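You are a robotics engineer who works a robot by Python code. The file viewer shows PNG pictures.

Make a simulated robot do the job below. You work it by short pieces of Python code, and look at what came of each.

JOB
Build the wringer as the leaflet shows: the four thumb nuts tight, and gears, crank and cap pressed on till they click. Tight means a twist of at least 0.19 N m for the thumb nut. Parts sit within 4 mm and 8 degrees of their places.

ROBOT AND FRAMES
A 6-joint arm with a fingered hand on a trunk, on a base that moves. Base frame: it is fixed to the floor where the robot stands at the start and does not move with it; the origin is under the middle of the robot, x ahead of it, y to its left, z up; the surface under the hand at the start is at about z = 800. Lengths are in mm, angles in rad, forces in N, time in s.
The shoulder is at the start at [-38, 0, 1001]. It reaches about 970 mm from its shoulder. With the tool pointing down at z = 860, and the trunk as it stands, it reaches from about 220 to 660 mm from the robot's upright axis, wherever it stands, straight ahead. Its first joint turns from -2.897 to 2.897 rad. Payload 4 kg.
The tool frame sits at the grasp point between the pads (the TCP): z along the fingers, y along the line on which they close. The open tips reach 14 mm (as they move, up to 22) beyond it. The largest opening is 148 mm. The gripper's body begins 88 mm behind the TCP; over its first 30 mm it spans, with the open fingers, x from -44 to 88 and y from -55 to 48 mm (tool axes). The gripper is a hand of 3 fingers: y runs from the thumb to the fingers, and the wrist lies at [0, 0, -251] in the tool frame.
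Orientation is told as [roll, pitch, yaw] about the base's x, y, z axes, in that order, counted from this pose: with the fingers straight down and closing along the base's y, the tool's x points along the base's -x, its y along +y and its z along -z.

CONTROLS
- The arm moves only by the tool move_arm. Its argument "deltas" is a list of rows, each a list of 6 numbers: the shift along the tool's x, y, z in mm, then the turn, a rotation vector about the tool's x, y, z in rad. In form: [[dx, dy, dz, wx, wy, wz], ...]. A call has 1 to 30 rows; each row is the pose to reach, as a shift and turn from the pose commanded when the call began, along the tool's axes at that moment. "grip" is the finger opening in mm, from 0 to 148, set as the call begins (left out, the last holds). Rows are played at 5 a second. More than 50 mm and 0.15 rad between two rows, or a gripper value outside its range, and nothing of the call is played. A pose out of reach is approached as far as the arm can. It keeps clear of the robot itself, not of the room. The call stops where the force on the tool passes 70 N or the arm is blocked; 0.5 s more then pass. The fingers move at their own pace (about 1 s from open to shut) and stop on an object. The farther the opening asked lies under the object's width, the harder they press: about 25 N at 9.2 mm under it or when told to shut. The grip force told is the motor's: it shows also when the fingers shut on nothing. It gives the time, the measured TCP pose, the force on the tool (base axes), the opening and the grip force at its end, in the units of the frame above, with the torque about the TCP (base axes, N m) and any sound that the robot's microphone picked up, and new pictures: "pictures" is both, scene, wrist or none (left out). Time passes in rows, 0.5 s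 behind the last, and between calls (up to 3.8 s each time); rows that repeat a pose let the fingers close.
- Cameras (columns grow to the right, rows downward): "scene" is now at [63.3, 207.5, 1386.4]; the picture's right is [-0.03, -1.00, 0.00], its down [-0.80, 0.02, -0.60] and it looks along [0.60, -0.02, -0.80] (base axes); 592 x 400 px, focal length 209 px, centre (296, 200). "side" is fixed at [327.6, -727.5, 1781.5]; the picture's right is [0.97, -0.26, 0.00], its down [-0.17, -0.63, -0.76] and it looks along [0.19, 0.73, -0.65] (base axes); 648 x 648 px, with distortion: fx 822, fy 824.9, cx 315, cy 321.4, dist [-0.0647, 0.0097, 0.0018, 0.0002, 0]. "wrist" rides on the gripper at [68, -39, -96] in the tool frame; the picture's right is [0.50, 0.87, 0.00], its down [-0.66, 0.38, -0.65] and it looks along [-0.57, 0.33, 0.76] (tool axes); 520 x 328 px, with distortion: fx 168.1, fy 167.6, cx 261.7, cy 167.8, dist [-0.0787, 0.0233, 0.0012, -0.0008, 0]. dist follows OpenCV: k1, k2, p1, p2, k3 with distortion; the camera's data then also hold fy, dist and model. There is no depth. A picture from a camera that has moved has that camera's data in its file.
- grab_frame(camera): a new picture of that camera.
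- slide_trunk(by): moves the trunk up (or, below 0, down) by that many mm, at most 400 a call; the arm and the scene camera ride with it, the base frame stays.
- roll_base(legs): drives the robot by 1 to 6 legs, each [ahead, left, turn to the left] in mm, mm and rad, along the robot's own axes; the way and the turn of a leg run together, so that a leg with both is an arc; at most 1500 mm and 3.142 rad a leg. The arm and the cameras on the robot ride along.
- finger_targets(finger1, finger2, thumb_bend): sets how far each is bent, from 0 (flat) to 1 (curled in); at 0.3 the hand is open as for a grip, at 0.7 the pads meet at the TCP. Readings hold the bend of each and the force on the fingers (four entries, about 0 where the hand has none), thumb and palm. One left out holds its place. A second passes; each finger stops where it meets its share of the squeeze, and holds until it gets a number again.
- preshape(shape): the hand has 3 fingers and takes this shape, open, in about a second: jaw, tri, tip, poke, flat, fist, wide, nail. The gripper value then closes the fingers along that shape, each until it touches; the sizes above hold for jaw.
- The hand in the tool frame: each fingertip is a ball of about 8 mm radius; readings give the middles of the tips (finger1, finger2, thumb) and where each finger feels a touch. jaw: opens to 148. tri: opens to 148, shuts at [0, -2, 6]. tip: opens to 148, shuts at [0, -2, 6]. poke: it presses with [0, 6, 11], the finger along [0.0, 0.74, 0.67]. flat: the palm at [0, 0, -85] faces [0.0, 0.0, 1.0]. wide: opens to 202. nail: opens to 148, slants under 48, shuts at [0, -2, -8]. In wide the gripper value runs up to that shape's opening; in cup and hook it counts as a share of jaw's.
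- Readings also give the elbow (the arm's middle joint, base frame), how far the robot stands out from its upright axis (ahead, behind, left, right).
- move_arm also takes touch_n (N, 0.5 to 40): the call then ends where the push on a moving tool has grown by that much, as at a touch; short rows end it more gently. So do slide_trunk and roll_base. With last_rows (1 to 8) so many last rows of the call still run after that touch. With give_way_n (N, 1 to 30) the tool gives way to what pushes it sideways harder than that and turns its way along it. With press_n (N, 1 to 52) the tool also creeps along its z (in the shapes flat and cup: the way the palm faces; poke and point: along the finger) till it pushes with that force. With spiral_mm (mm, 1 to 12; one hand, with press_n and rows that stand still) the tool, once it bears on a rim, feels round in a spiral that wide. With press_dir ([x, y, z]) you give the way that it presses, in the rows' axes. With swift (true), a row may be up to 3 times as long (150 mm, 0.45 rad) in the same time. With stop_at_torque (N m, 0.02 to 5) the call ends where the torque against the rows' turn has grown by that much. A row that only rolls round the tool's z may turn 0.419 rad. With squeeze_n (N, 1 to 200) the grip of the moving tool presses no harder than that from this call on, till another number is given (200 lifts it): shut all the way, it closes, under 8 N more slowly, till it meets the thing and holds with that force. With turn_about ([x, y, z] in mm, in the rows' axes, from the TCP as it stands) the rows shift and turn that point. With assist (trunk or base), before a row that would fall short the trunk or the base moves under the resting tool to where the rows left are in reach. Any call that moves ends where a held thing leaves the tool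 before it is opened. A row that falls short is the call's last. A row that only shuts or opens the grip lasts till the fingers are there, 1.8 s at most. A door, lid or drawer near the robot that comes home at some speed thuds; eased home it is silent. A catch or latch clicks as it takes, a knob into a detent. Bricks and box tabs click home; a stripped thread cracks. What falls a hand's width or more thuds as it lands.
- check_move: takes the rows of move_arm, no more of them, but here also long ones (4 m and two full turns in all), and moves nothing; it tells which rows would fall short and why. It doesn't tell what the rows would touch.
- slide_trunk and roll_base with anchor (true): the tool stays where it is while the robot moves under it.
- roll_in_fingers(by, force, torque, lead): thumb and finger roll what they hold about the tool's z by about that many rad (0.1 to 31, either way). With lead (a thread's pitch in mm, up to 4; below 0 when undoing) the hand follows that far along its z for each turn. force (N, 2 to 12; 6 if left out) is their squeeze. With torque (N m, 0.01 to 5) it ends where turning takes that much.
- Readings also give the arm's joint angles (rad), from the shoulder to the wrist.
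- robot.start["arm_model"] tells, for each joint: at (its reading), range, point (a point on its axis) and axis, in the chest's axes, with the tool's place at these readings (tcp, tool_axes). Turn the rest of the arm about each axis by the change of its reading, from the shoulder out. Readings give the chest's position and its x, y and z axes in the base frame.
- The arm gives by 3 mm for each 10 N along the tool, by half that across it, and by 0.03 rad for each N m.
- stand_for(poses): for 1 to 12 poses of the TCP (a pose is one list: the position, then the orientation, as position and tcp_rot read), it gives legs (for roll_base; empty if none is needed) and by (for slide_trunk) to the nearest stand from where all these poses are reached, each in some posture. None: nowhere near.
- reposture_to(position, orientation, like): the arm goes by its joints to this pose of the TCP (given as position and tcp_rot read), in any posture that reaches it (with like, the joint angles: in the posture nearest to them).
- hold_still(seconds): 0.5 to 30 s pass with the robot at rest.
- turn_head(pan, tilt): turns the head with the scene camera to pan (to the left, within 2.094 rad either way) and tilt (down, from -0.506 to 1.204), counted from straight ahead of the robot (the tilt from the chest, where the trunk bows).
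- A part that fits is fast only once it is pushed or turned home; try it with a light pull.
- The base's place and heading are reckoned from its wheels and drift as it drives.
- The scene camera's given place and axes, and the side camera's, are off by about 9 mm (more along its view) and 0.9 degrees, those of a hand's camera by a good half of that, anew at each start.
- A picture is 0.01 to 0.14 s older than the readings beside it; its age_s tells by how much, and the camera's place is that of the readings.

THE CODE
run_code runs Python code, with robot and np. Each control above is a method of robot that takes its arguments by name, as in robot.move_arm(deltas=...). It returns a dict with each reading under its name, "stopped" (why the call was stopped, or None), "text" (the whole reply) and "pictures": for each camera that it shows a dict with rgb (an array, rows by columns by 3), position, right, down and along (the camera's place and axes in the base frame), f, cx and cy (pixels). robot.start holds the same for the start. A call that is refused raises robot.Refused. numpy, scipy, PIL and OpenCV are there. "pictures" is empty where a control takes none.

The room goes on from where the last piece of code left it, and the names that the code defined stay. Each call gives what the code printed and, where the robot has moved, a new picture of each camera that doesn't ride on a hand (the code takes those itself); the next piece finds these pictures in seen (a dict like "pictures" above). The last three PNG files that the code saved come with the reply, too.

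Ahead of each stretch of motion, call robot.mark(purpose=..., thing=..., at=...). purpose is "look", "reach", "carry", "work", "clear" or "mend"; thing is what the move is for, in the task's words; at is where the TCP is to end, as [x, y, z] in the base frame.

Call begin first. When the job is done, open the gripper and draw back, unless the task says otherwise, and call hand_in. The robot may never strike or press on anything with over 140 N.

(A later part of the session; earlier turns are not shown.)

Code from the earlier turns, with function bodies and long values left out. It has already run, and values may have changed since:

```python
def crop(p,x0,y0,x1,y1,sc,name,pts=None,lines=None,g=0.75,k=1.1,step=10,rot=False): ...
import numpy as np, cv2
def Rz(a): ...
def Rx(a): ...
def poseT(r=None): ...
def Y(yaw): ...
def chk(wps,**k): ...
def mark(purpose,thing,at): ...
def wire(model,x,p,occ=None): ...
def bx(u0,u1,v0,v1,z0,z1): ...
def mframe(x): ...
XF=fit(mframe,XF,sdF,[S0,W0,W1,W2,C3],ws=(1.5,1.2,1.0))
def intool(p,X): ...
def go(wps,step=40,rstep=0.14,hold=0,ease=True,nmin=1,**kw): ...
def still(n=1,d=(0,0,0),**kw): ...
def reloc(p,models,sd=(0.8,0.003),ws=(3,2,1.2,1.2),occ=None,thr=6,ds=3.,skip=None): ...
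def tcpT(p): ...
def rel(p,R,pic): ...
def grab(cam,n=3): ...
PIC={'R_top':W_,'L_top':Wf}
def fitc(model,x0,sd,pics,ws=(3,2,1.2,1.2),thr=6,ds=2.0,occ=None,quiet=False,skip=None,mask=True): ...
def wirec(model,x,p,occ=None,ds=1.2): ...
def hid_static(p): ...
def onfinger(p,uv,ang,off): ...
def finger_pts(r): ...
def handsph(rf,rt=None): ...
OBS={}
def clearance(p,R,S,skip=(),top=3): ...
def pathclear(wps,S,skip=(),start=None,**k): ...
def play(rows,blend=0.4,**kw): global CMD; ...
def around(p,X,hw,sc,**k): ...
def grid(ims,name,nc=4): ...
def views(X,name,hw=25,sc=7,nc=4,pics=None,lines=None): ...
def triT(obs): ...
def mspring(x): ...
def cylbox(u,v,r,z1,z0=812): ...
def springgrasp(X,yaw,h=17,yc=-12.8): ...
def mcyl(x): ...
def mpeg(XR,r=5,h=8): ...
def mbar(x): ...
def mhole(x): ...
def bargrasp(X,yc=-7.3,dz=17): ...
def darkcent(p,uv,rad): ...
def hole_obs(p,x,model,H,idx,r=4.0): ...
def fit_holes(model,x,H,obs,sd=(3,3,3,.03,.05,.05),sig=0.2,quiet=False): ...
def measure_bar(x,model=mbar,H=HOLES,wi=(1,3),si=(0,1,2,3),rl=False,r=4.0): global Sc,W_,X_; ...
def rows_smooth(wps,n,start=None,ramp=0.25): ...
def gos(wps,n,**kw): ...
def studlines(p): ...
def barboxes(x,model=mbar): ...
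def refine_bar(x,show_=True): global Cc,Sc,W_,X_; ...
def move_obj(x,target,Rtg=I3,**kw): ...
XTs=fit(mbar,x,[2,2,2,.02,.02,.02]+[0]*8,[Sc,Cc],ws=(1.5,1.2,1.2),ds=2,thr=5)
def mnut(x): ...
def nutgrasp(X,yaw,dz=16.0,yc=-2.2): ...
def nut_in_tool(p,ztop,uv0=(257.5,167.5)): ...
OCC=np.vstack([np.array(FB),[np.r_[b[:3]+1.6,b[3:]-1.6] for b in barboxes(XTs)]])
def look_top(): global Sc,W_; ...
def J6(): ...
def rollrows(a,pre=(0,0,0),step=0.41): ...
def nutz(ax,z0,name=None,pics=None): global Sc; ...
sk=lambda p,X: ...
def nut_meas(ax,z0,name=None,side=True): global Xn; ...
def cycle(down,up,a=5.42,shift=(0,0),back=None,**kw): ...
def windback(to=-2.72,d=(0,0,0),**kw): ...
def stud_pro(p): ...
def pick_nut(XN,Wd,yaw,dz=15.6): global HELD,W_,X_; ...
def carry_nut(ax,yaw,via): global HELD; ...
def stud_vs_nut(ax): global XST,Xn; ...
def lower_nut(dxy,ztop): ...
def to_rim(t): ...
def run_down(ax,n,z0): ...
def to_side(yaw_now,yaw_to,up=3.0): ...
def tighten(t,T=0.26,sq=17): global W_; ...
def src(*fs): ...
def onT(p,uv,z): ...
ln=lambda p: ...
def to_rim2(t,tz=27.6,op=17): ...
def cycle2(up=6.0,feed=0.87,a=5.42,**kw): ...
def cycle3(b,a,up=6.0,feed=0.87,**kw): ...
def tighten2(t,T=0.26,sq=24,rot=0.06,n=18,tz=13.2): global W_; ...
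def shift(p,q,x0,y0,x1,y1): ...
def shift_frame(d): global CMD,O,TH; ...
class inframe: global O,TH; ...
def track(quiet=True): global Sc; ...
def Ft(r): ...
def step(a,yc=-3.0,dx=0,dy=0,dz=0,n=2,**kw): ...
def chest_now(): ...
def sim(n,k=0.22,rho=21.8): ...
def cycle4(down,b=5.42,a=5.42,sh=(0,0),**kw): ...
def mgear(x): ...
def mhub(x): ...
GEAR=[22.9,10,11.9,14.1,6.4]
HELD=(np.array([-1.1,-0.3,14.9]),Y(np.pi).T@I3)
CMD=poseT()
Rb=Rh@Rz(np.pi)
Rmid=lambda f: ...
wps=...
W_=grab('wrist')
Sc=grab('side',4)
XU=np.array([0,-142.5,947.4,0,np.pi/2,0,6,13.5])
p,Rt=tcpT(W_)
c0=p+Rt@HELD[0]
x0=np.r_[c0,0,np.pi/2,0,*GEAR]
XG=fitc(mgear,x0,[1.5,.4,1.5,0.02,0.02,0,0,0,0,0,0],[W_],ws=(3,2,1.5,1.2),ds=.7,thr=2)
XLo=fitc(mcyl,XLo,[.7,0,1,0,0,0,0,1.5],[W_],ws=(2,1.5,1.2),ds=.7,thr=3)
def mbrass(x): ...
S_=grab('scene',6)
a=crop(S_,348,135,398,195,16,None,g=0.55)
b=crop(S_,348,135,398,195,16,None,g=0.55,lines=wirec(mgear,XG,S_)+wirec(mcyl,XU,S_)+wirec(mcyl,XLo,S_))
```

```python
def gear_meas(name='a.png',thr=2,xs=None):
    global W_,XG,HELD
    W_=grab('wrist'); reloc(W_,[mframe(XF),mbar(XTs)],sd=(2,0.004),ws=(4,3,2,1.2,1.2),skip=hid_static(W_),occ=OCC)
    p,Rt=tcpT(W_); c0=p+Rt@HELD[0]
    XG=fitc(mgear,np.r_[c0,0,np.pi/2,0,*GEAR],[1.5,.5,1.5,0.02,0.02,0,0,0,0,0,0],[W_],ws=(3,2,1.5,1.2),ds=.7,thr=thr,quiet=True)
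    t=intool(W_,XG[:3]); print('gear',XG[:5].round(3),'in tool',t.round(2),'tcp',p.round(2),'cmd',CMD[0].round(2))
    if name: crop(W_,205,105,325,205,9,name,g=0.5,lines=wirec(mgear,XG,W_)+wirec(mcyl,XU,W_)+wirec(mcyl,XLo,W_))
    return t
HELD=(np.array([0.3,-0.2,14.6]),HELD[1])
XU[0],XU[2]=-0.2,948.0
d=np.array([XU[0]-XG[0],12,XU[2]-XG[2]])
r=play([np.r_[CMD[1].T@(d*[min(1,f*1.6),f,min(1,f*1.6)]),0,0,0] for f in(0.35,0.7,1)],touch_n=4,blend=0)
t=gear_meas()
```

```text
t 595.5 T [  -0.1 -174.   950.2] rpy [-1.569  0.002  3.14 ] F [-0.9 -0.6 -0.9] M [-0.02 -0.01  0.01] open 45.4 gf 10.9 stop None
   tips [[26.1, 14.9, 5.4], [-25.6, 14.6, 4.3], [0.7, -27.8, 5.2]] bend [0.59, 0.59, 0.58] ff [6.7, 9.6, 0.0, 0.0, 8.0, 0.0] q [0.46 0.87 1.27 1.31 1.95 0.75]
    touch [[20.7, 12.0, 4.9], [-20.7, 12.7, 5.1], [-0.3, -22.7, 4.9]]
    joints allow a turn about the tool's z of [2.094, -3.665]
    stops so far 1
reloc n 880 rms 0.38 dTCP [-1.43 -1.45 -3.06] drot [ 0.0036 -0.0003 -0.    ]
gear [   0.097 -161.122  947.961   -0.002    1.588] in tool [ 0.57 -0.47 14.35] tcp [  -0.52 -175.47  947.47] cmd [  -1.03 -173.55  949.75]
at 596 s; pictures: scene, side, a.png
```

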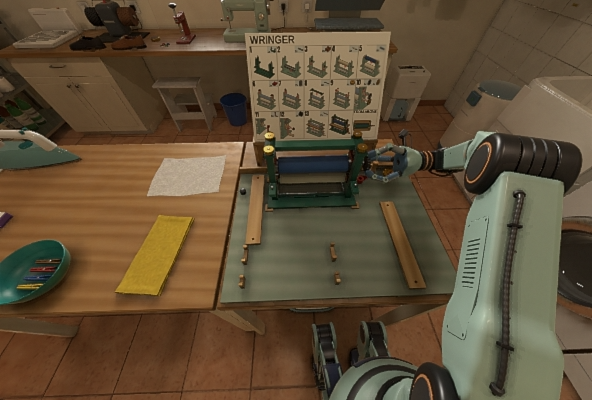

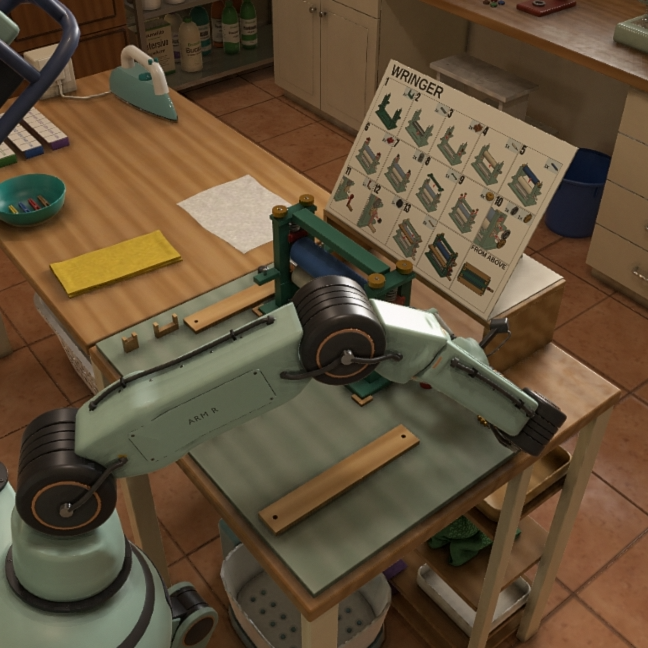

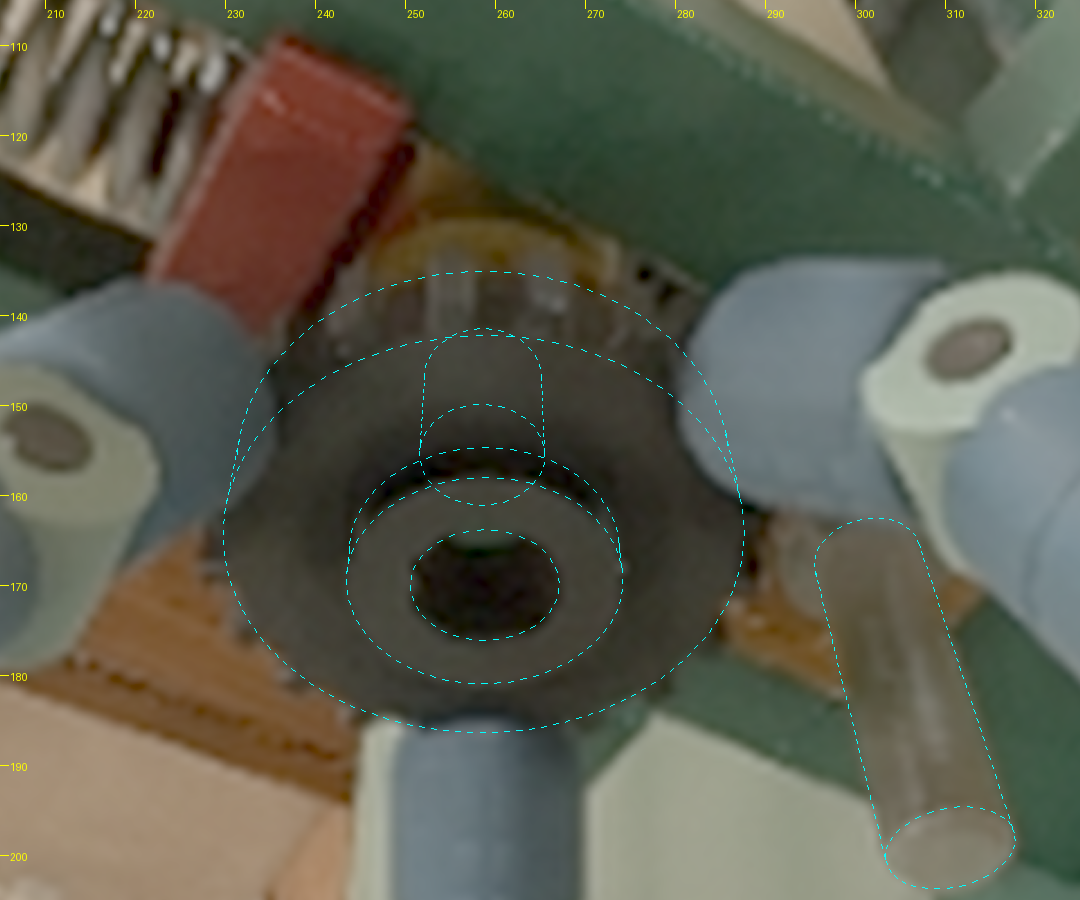

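```python
mark('work','black gear',CMD[0]+[0,18.6,0])
r=play([np.r_[CMD[1].T@np.array([-0.2,d,0]),0,0,0] for d in(2.5,4.5,6,7.5,9,11,13,15,17,18.5,20)],touch_n=6,blend=0)
t=gear_meas()
```

```text
t 598.0 T [  -1.  -155.4  950.1] rpy [-1.569  0.002  3.14 ] F [-0.3 -4.   1.7] M [ 0.02  0.02 -0.03] open 45.8 gf 10.7 stop None
   tips [[25.2, 15.2, 5.2], [-25.6, 14.6, 4.3], [0.7, -27.8, 5.2]] bend [0.59, 0.59, 0.58] ff [7.8, 9.8, 0.0, 0.0, 9.8, 0.0] q [0.43 0.84 1.32 1.32 1.92 0.74]
    touch [[19.4, 12.2, 4.8], [-20.7, 12.2, 4.8], [-0.4, -23.3, 5.4]]
    joints allow a turn about the tool's z of [2.269, -3.665]
    heard snap
    stops so far 1
reloc n 914 rms 0.41 dTCP [-0.63 -1.06 -1.42] drot [ 0.0028  0.0024 -0.0008]
gear [  -0.228 -143.728  948.315   -0.003    1.586] in tool [ 0.19 -0.56 14.12] tcp [  -0.48 -157.85  947.73] cmd [  -1.23 -153.55  949.75]
at 598 s; pictures: scene, side, a.png
```

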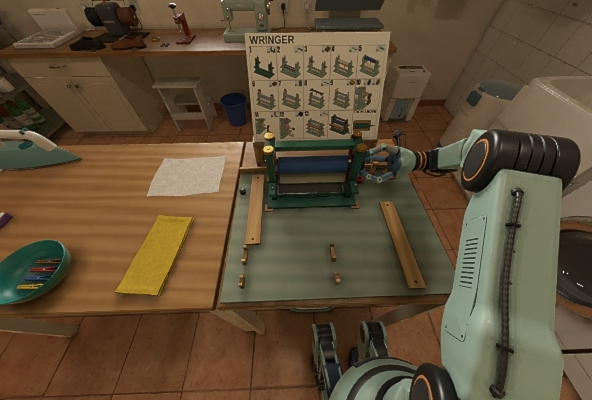

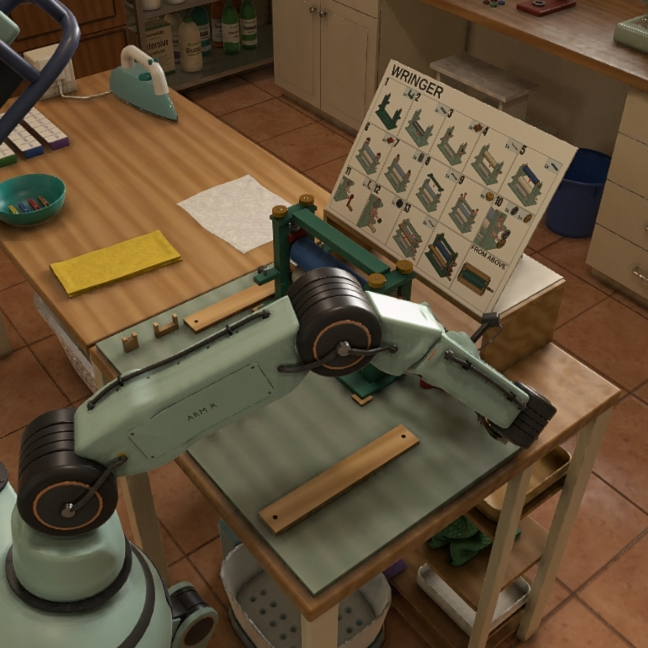

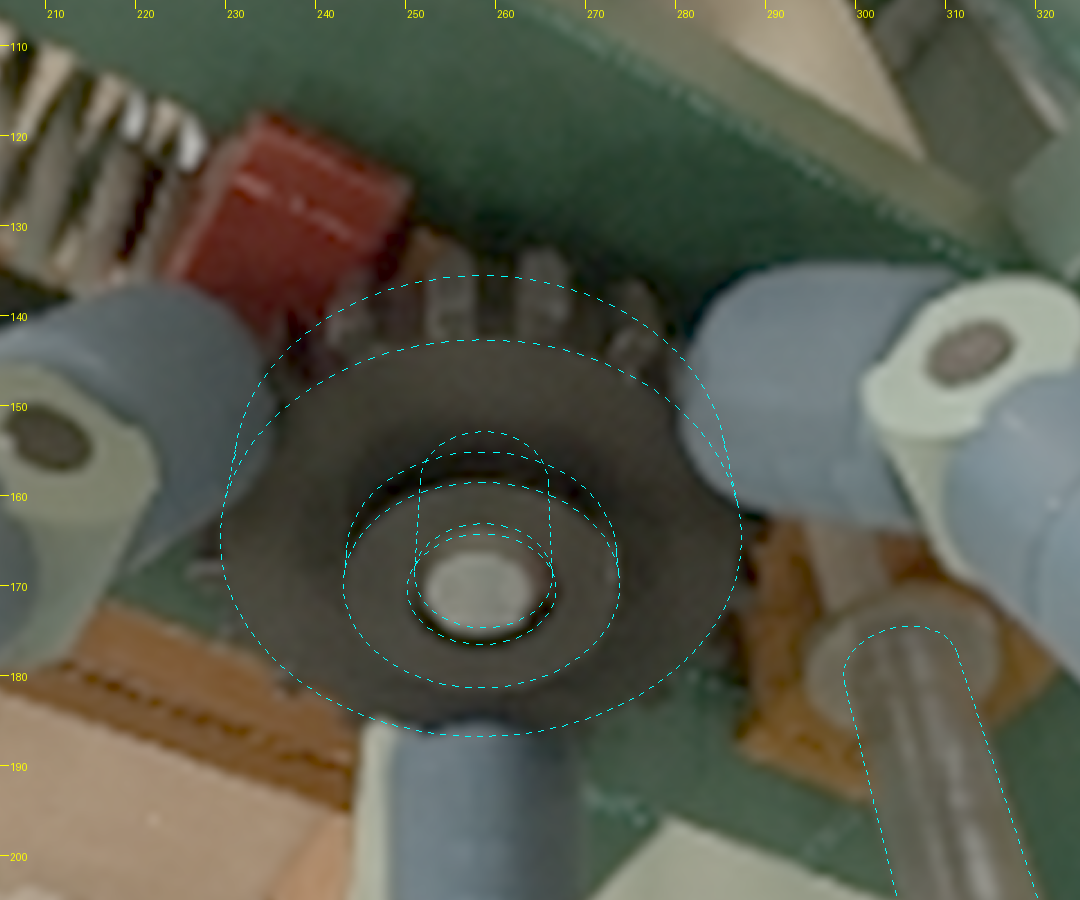

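```python
r=play([[0,0,-d,0,0,0] for d in(1.5,2.5,3.5)],blend=0)
t=gear_meas()
```

```text
t 598.8 T [  -0.9 -155.9  950.3] rpy [-1.569  0.002  3.14 ] F [ 1.1  1.1 -0.1] M [-0.   -0.03 -0.03] open 45.8 gf 9.8 stop None
   tips [[25.2, 15.2, 5.2], [-25.6, 14.6, 4.3], [0.7, -27.8, 5.2]] bend [0.59, 0.58, 0.58] ff [7.6, 9.1, 0.0, 0.0, 8.7, 0.0] q [0.43 0.84 1.32 1.32 1.92 0.74]
    touch [[19.7, 12.1, 5.6], [-21.2, 11.7, 5.3], [0.1, -23.1, 5.4]]
    joints allow a turn about the tool's z of [2.269, -3.665]
    stops so far 1
reloc n 927 rms 0.4 dTCP [-0.68 -0.36 -1.12] drot [ 0.0027  0.0018 -0.0015]
gear [  -0.617 -142.662  948.804   -0.004    1.599] in tool [-0.19 -0.59 15.04] tcp [  -0.49 -157.71  948.19] cmd [  -1.23 -157.05  949.75]
at 599 s; pictures: scene, side, a.png
```

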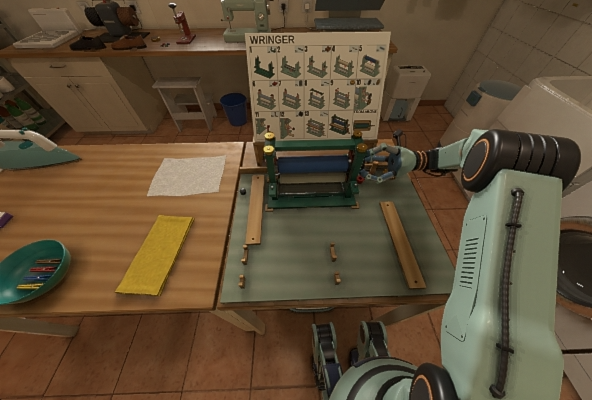

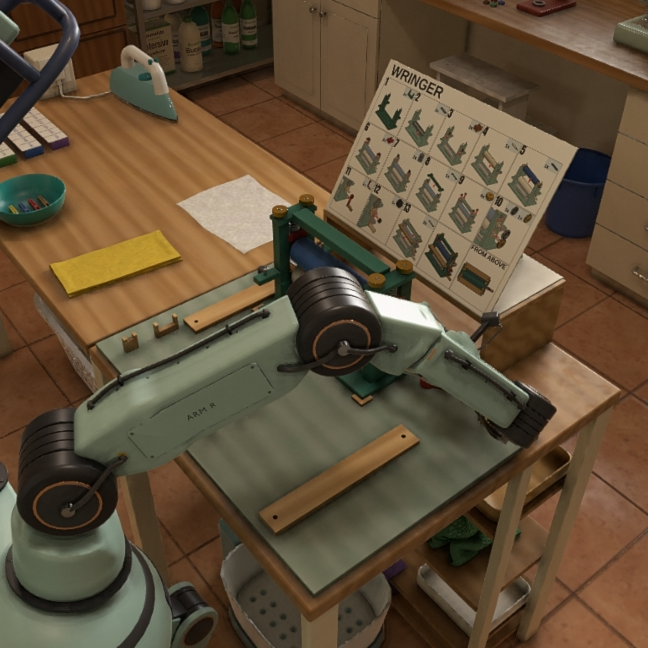

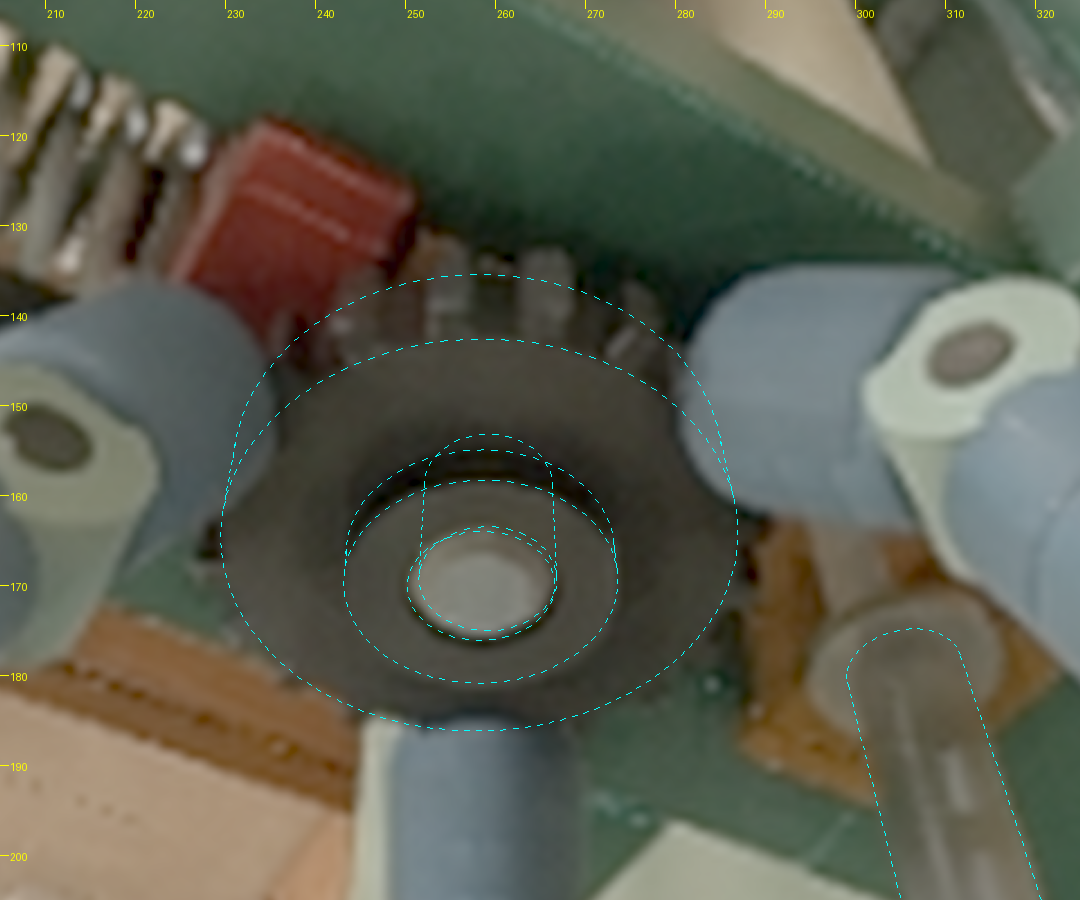

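```python
r=play([[0,0,-d,0,0,0] for d in(1,2.2,2.2)],blend=0)
t=gear_meas()
```

```text
t 599.5 T [  -0.1 -156.7  950.7] rpy [-1.569  0.002  3.14 ] F [-0.1  3.5  0.2] M [-0.01 -0.02  0.01] open 45.8 gf 11.1 stop None
   tips [[25.2, 15.2, 5.2], [-25.6, 14.6, 4.3], [0.7, -27.8, 5.2]] bend [0.59, 0.58, 0.58] ff [7.0, 8.6, 0.0, 0.1, 8.6, 0.0] q [0.44 0.84 1.31 1.32 1.92 0.74]
    touch [[20.1, 12.3, 4.7], [-21.0, 11.9, 4.3], [-0.2, -22.8, 5.0]]
    joints allow a turn about the tool's z of [2.269, -3.665]
    stops so far 1
reloc n 940 rms 0.4 dTCP [ 0.26 -0.86 -2.44] drot [ 0.0037  0.0015 -0.0022]
gear [  -0.812 -142.432  948.283   -0.008    1.581] in tool [-0.25 -0.13 15.89] tcp [  -0.62 -158.33  948.14] cmd [  -1.23 -159.25  949.75]
at 600 s; pictures: scene, side, a.png
```

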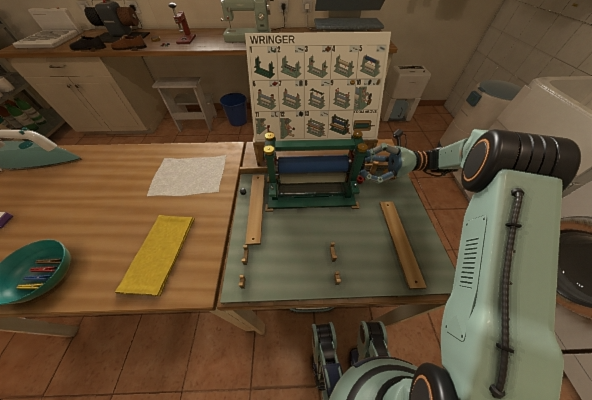

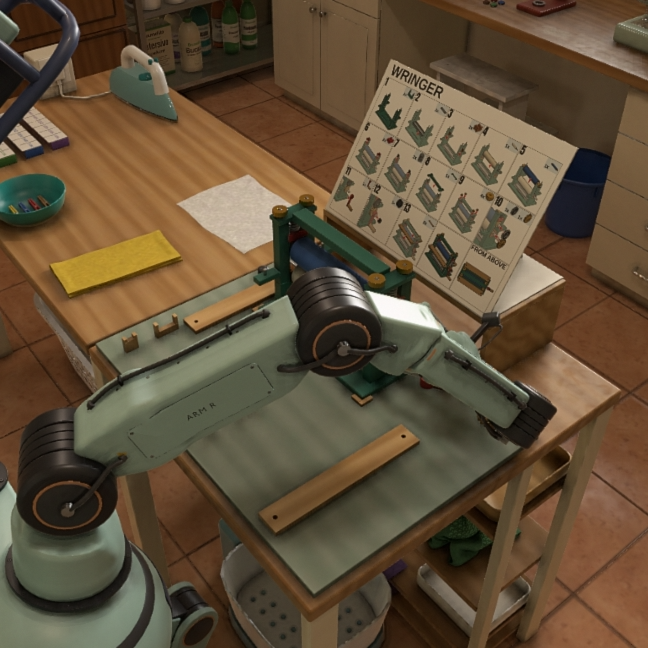

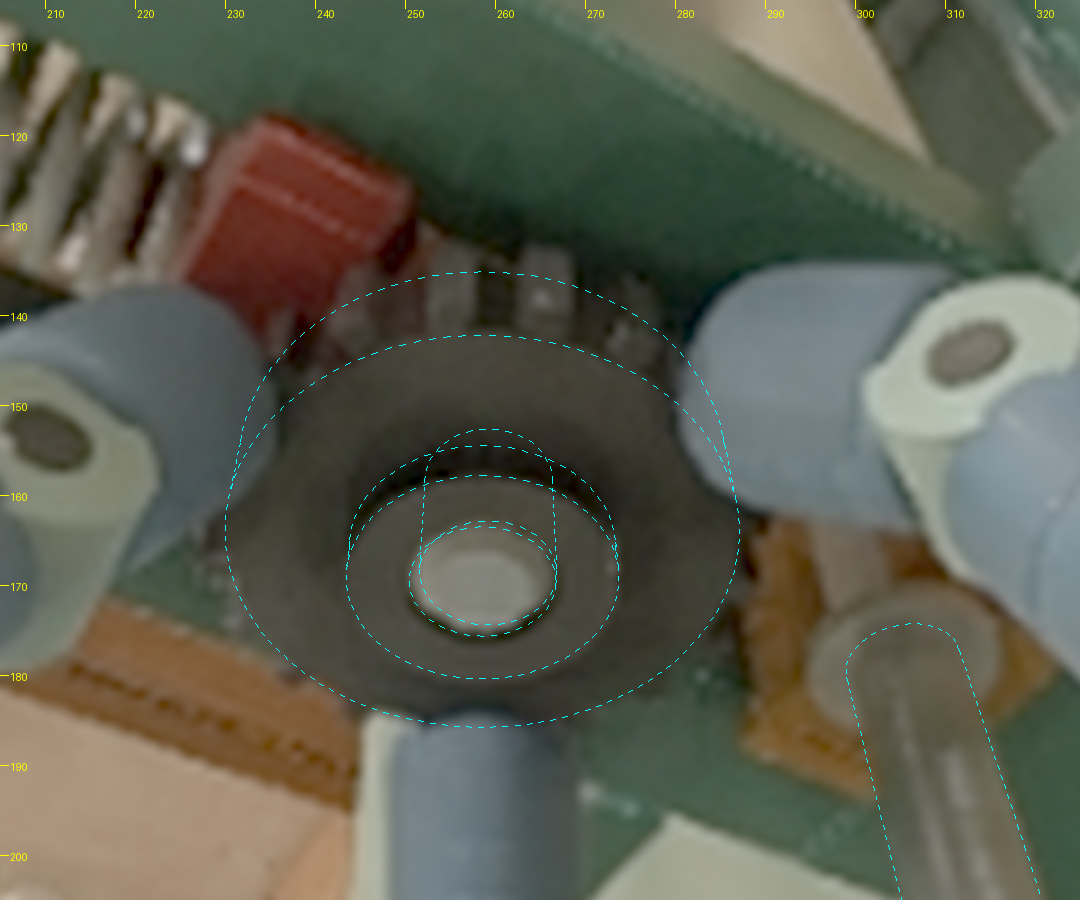

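```python
OBS['gearU']=np.array(bx(-24,24,-157,-142.5,924,972))
GA=np.array([74.3,-310.1,826.0]); Rg=Y(-2.618); ptip=np.array([35.3,20.6,13.5])
pg=GA-Rg@ptip; print(pg)
p0,R_0=CMD
RR=lambda f,psi:Rx(np.pi/2*f)@Y(psi)
wps=[(p0+[0,-28,0],R_0),([0,-222,952],Rz(-0.05)@RR(0.85,-3.1)),([15,-285,935],RR(0.35,-2.85)),(pg+[-2,0,50],RR(0.03,-2.64)),(pg+[0,0,20],Rg)]
print(pathclear(wps,handsph(41),skip=('gearU','shaftU'),step=32)); chk(wps,step=32,start=CMD)
print(clearance(pg,Rg,handsph(41),('gold','mat')))
mark('clear','black gear',p0+[0,-28,0])
r=still(1,grip=66,blend=0)
mark('reach','gold gear',pg)
r=go(wps,step=32)
W_=grab('wrist'); PIC['ga_hover']=W_; Sc=grab('side')
crop(W_,0,0,520,328,2,'a.png')
```

```text
[  33.42930441 -309.90962647  839.5       ]
(16, [(18.7, 'wall', [33.0, -310.0, 859.0]), (27.1, 'wall', [33.0, -310.0, 872.0]), (27.2, 'frame3', [-1.0, -176.0, 950.0])], (18.7, 'wall', [33.0, -310.0, 859.0]))
16 every row is in reach
fingertips at the last pose, as now bent (base frame): [[830.0, 83.0, 855.0], [799.0, 42.0, 855.0], [781.0, 89.0, 855.0]]
[(10.2, 'wall', [40.0, 23.0, -7.0]), (11.0, 'crank', [0.0, -41.0, 6.0]), (37.8, 'handle', [51.0, 30.0, -34.0])]
t 601.7 T [  -0.2 -156.4  950.7] rpy [-1.569  0.002  3.14 ] F [-0.2 -0.5 -0.4] M [ 0.   -0.02 -0.01] open 64.5 gf 0.1 stop None
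   tips [[36.7, 22.0, 6.2], [-34.6, 19.9, 7.0], [0.2, -41.0, 6.3]] bend [0.52, 0.52, 0.53] ff [0.0, 0.1, 0.0, 0.0, 0.1, 0.0] q [0.43 0.84 1.32 1.32 1.92 0.74]
    mean force [-0.22, 0.1, -0.05]
    joints allow a turn about the tool's z of [2.269, -3.665]
    stops so far 1
t 605.2 T [  34.5 -312.1  860.5] rpy [-0.003  0.001 -2.618] F [-0.4  0.7  0. ] M [-0.01  0.01 -0.01] open 64.2 gf 0.1 stop None
   tips [[36.7, 22.0, 6.2], [-34.6, 19.9, 7.0], [0.2, -41.0, 6.3]] bend [0.52, 0.52, 0.53] ff [0.1, 0.0, 0.1, 0.0, 0.0, 0.0] q [0.28 0.59 1.27 0.06 1.09 0.74]
    joints allow a turn about the tool's z of [2.269, -3.665]
    stops so far 1
at 605 s; pictures: scene, side, a.png
```

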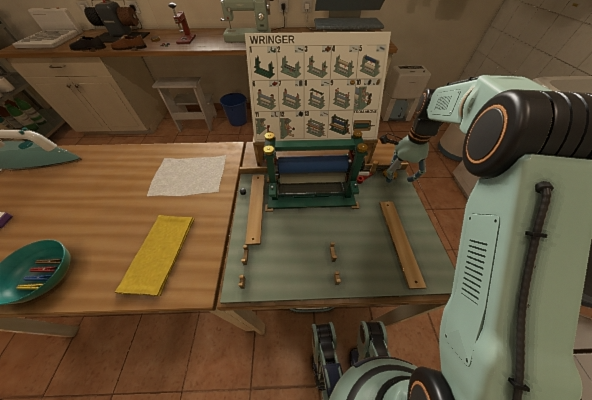

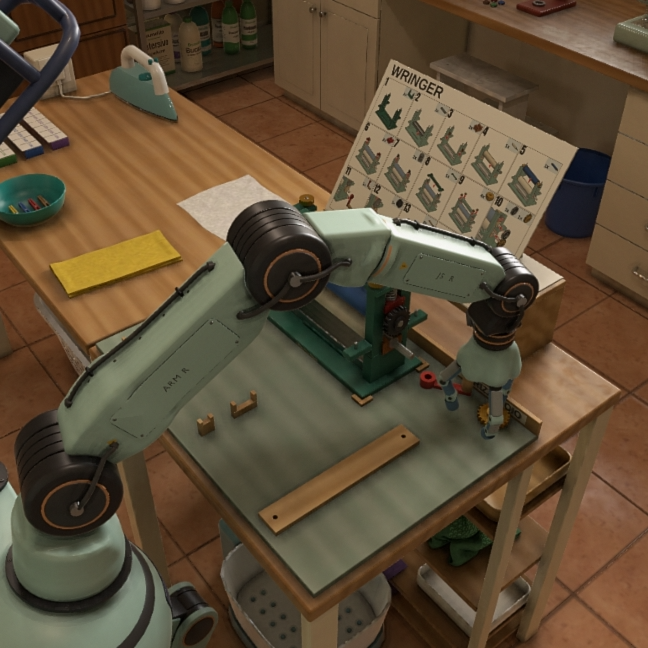

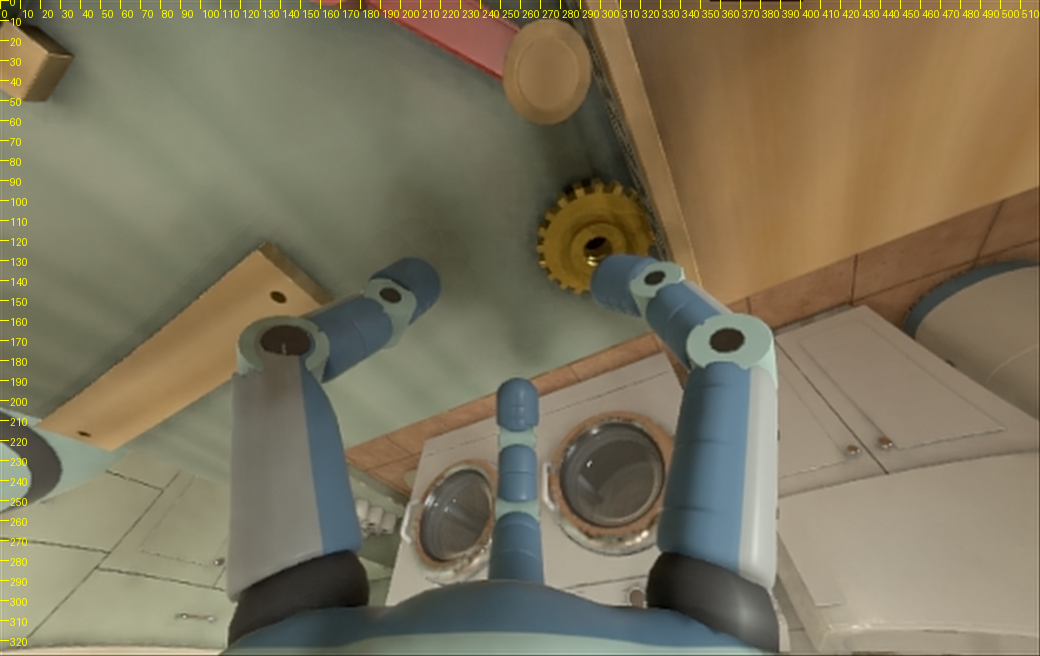

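```python
XA=fitc(mgear,[74.3,-310.1,812,0,0,0,*GEAR],[3,3,0.01,0,0,0,0,0,0,0,0],[W_],ws=(4,3,2,1.2),ds=.7,thr=3)
t=intool(W_,XA[:3]+[0,0,14.1]); print(t)
a=crop(W_,255,80,345,160,8,None,lines=wirec(mgear,XA,W_))
dx,dy=t[0]-35.7,t[1]-21.0; D=t[2]-13.0
if np.hypot(dx,dy)<5:
    r=play([[dx*.6,dy*.6,6,0,0,0]]+[[dx,dy,d,0,0,0] for d in (12,D-5,D-3,D-1.5,D,D+1.5,D+3,D+4.5)],touch_n=4,blend=0)
W_=grab('wrist'); grid([a,crop(W_,255,90,345,170,8,None)],'a.png')
```

```text
fit [  74.898 -309.03   812.       0.       0.       0.      22.9     10.      11.9     14.1      6.4  ] 
  sd [0.05  0.051 0.01  0.    0.    0.    0.    0.    0.    0.    0.   ] n [457] rms 0.21
[36.57420236 18.31935021 33.43609581]
t 608.0 T [  32.5 -307.6  836.4] rpy [ 0.     0.007 -2.621] F [-0.6 -1.7  0.4] M [-0.01 -0.01 -0.06] open 64.3 gf 0.0 stop stopped in row 9: the force on the tool changed by as much as was asked; the commanded pose now lies on the row's line, as far along as the tool got
   tips [[35.0, 20.7, 6.5], [-34.6, 19.9, 7.0], [0.2, -41.0, 6.3]] bend [0.52, 0.52, 0.53] ff [1.6, 0.0, 0.0, 0.0, 0.0, 0.0] q [0.28 0.61 1.31 0.07 1.02 0.74]
    touch [[40.5, 18.4, 10.5], None, None]
    joints allow a turn about the tool's z of [2.269, -3.665]
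    stops so far 1
    stopped in row 9 the force on the tool changed by as much as was asked; the commanded pose now lies on the row's line, as far along as the tool got
at 608 s; pictures: scene, side, a.png
```

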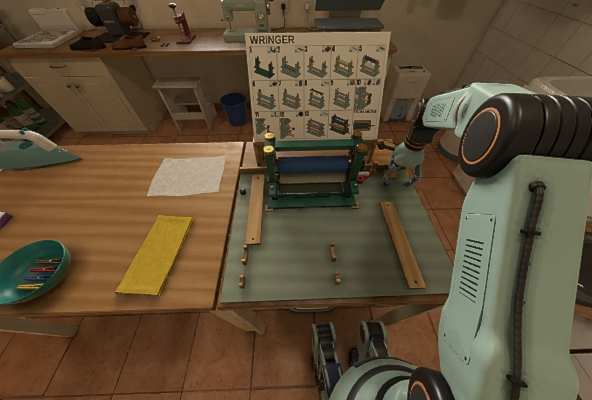

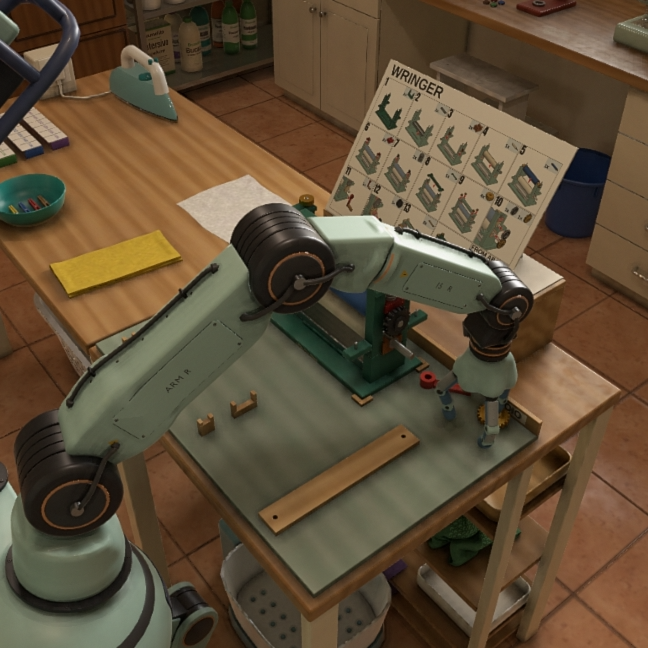

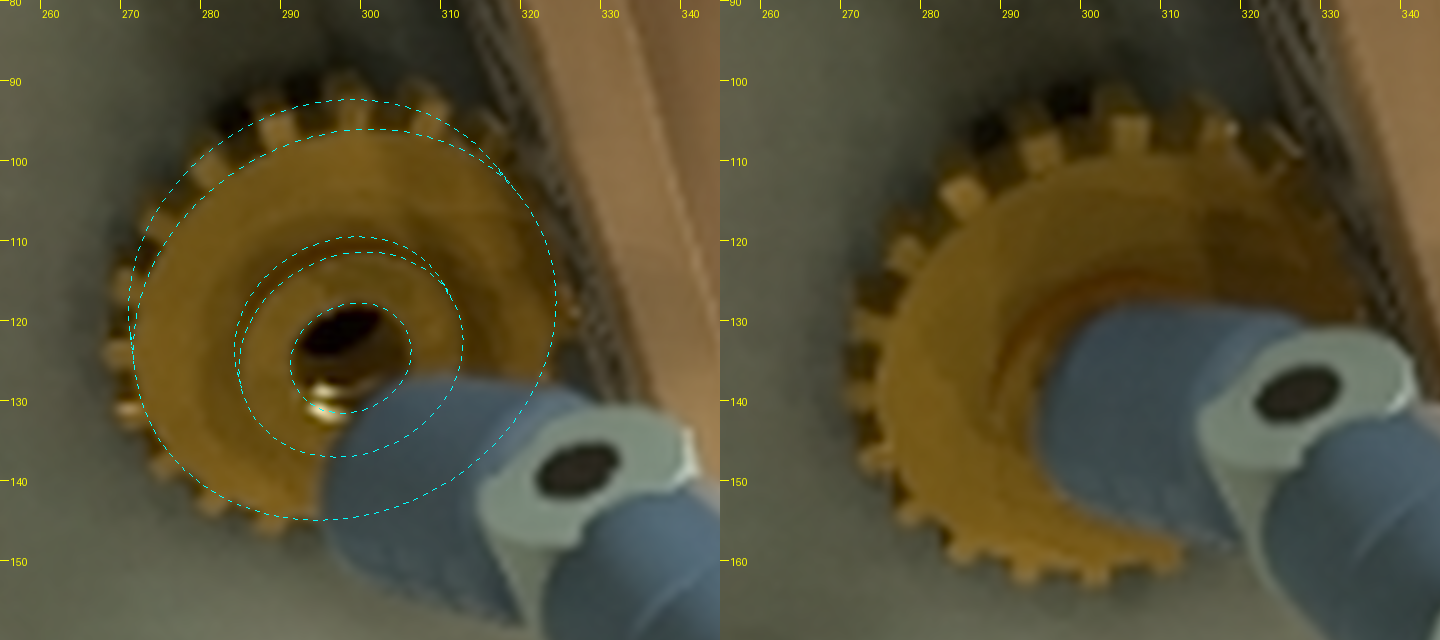

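```python
d=np.array([-42,-2,0.])
mark('work','gold gear',CMD[0]+d)
fr=[0,0.06,0.18,0.34,0.5,0.66,0.82,0.94,1]
r=play([np.r_[CMD[1].T@(d*f+[0,-0.7,-1.8]),0,0,0] for f in fr],blend=0)
W_=grab('wrist'); crop(W_,200,70,380,210,6,'a.png')
```

```text
t 610.3 T [  -7.3 -310.1  835.5] rpy [ 0.002  0.01  -2.62 ] F [ 2.7 -0.1  2.9] M [ 0.03 -0.09  0.01] open 63.6 gf 0.0 stop None
   tips [[34.0, 19.3, 5.9], [-34.6, 19.9, 7.0], [0.2, -41.0, 6.3]] bend [0.53, 0.52, 0.53] ff [3.6, 0.0, 0.0, 0.0, 0.1, 0.1] q [0.3  0.52 1.5  0.08 0.93 0.71]
    touch [[31.0, 18.0, 10.7], None, None]
    joints allow a turn about the tool's z of [2.269, -3.665]
    stops so far 1
at 610 s; pictures: scene, side, a.png
```

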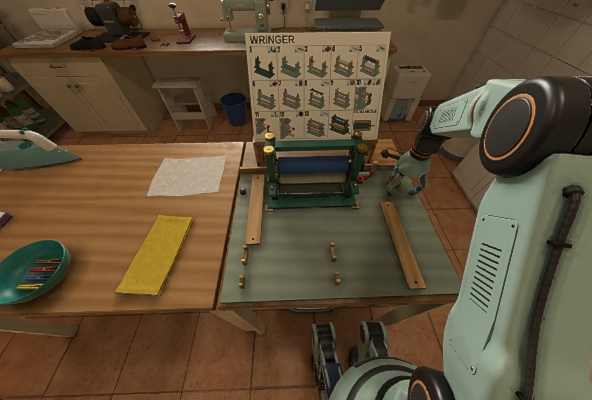

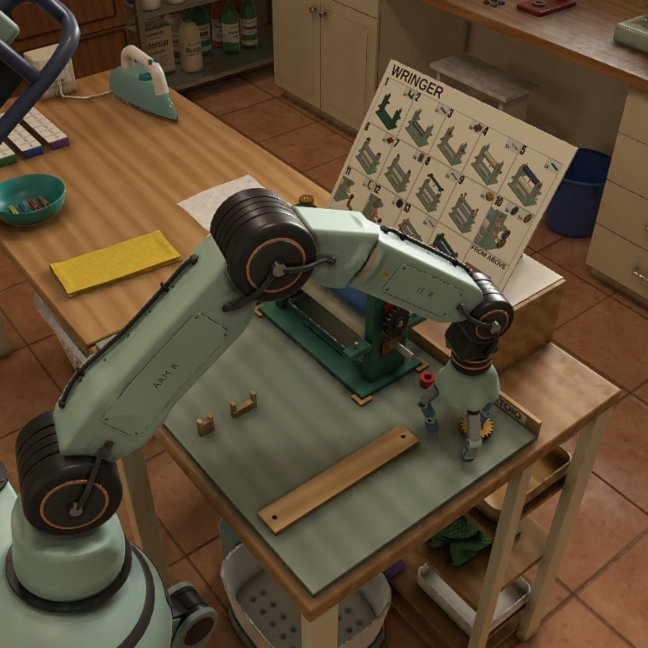

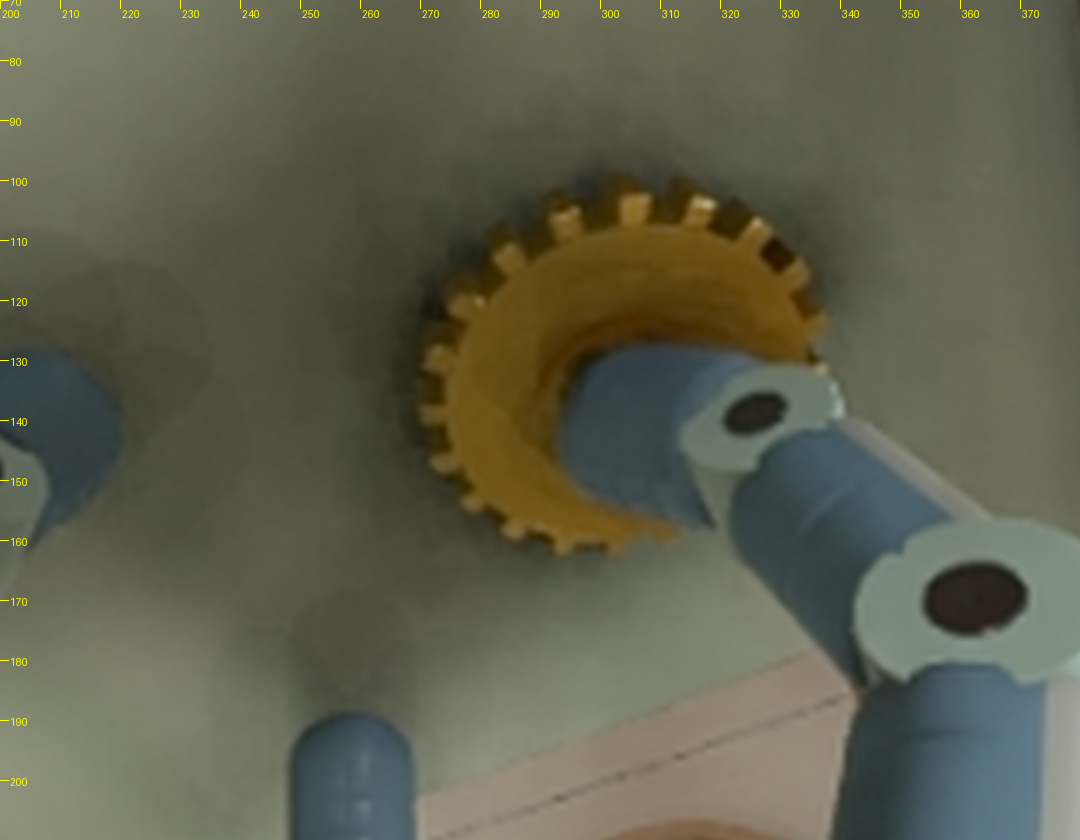

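```python
p,Rt=tcpT(W_); g0=p+Rt@np.array([35,20.3,0])
XA=fitc(mgear,[g0[0],g0[1],812,0,0,0,*GEAR],[3,3,0.01,0,0,0,0,0,0,0,0],[W_],ws=(4,3,2,1.2),ds=.7,thr=3); print(g0)
Wd=W_; Rg=Y(-2.4); pg=np.r_[XA[:2],827.0]
print(clearance(pg,Rg,handsph(41),('gold','mat')))
mark('reach','gold gear',pg)
r=go([(CMD[0]+[2,0,11],CMD[1]),rel(pg+[-14,0,19],Y(-2.5),Wd),rel(pg+[0,0,16],Rg,Wd)],step=13,blend=0)
W_=grab('wrist'); Wd=W_
XA=fitc(mgear,XA,[3,3,0.01,0,0,0,0,0,0,0,0],[W_],ws=(4,3,2,1.2),ds=.7,thr=3); t=intool(W_,XA[:3]); print(t,poseT()[0])
crop(W_,190,100,330,210,7,'a.png',lines=wirec(mgear,XA,W_))
```

```text
fit [  34.98  -310.082  812.       0.       0.       0.      22.9     10.      11.9     14.1      6.4  ] 
  sd [0.051 0.056 0.01  0.    0.    0.    0.    0.    0.    0.    0.   ] n [355] rms 0.2
[  33.94220455 -312.07801726  836.09151614]
[(4.2, 'wall', [45.0, 26.0, -19.0]), (18.1, 'crank', [0.0, -42.0, 3.0]), (24.5, 'handle', [55.0, 32.0, -44.0])]
t 611.6 T [  33.4 -307.8  840.9] rpy [-0.001 -0.012 -2.404] F [ 0.5 -0.1  0.2] M [ 0.01 -0.    0.  ] open 64.3 gf 0.1 stop None
   tips [[35.9, 20.2, 6.1], [-34.6, 19.9, 7.0], [0.2, -41.0, 6.3]] bend [0.52, 0.52, 0.53] ff [0.0, 0.0, 0.1, 0.0, 0.0, 0.1] q [0.27 0.62 1.29 0.05 1.06 0.54]
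    joints allow a turn about the tool's z of [2.443, -3.491]
    stops so far 1
fit [  35.273 -308.572  812.       0.       0.       0.      22.9     10.      11.9     14.1      6.4  ] 
  sd [0.05  0.052 0.01  0.    0.    0.    0.    0.    0.    0.    0.   ] n [535] rms 0.23
[ 0.76848369  0.96755693 30.72993774] [  33.38872807 -307.79498201  840.9       ]
at 612 s; pictures: scene, side, a.png
```

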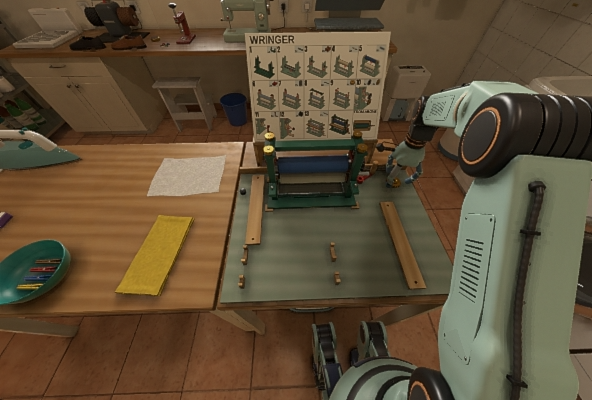

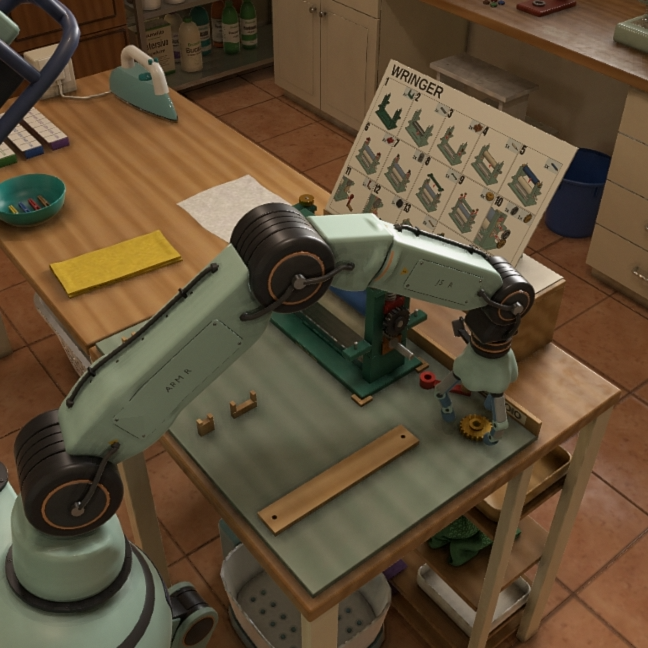

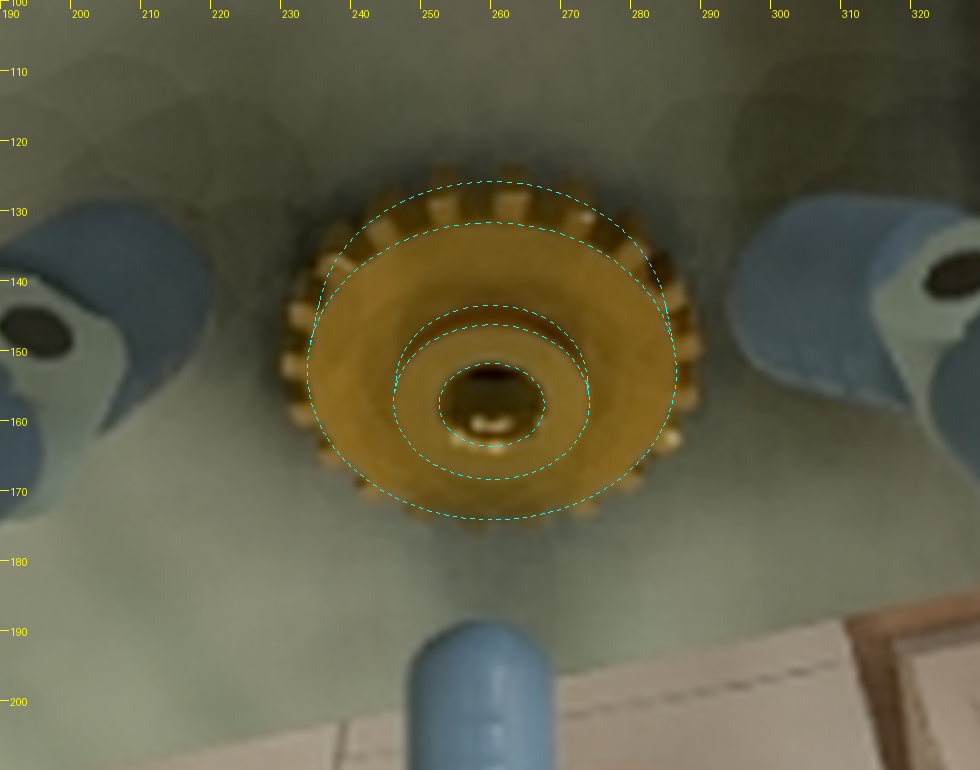

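```python
pg=np.r_[XA[:2],812+15.3]-Rg@np.array([0,-0.3,0])
r=go([rel(pg+[0,0,7],Rg,Wd),rel(pg,Rg,Wd)],step=4,ease=False,touch_n=3,blend=0)
W_=grab('wrist'); X_=fitc(mgear,XA,[3,3,0.01,0,0,0,0,0,0,0,0],[W_],ws=(3,2,1.2),ds=.7,thr=3,quiet=True); t=intool(W_,X_[:3]); print(t)
dz=0 if max(r['finger forces'])>0.3 else min(2,max(0.8,t[2]-14.6))
r=play([[0,0,dz,0,0,0]]*3,grip=34,squeeze_n=11,blend=0)
W_=grab('wrist'); PIC['ga_grip']=W_
X_=fitc(mgear,X_,[2,2,0.01,0,0,0,0,0,0,0,0],[W_],ws=(3,2,1.2),ds=.7,thr=3); t=intool(W_,X_[:3]); print(t)
crop(W_,190,110,330,220,7,'a.png',lines=wirec(mgear,X_,W_))
```

```text
t 613.3 T [  34.2 -309.4  826.2] rpy [-0.001  0.002 -2.396] F [0.3 1.  0.4] M [-0.03  0.   -0.01] open 64.7 gf 0.0 stop stopped in row 4: the force on the tool changed by as much as was asked; the commanded pose now lies on the row's line, as far along as the tool got
   tips [[35.9, 20.2, 6.1], [-34.6, 19.9, 7.0], [0.2, -41.0, 6.3]] bend [0.52, 0.52, 0.53] ff [0.0, 0.3, 0.0, 0.1, 0.0, 0.0] q [0.27 0.63 1.3  0.06 1.02 0.52]
    joints allow a turn about the tool's z of [2.443, -3.491]
    stops so far 1
    stopped in row 4 the force on the tool changed by as much as was asked; the commanded pose now lies on the row's line, as far along as the tool got
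[-0.56826397 -0.88772761 15.29984356]
t 614.7 T [  34.  -309.8  825.8] rpy [ 0.001  0.    -2.396] F [-1.4 -0.6  1.7] M [-0.08 -0.   -0.01] open 43.3 gf 11.8 stop None
   tips [[24.5, 15.3, 5.6], [-26.9, 15.4, 5.7], [-0.2, -27.6, 5.7]] bend [0.59, 0.57, 0.59] ff [9.0, 13.2, 0.1, 0.0, 11.1, 0.0] q [0.27 0.63 1.3  0.06 1.02 0.52]
    mean force [-1.08, -0.27, 1.8]
    touch [[20.1, 12.4, 6.3], [-23.3, 14.0, 6.6], [-0.1, -23.2, 6.1]]
    joints allow a turn about the tool's z of [2.443, -3.491]
    stops so far 1
fit [  34.56  -310.314  811.997    0.       0.       0.      22.9     10.      11.9     14.1      6.4  ] 
  sd [0.053 0.051 0.01  0.    0.    0.    0.    0.    0.    0.    0.   ] n [422] rms 0.21
[-0.33405745  0.05928237 14.93729523]
at 615 s; pictures: scene, side, a.png
```

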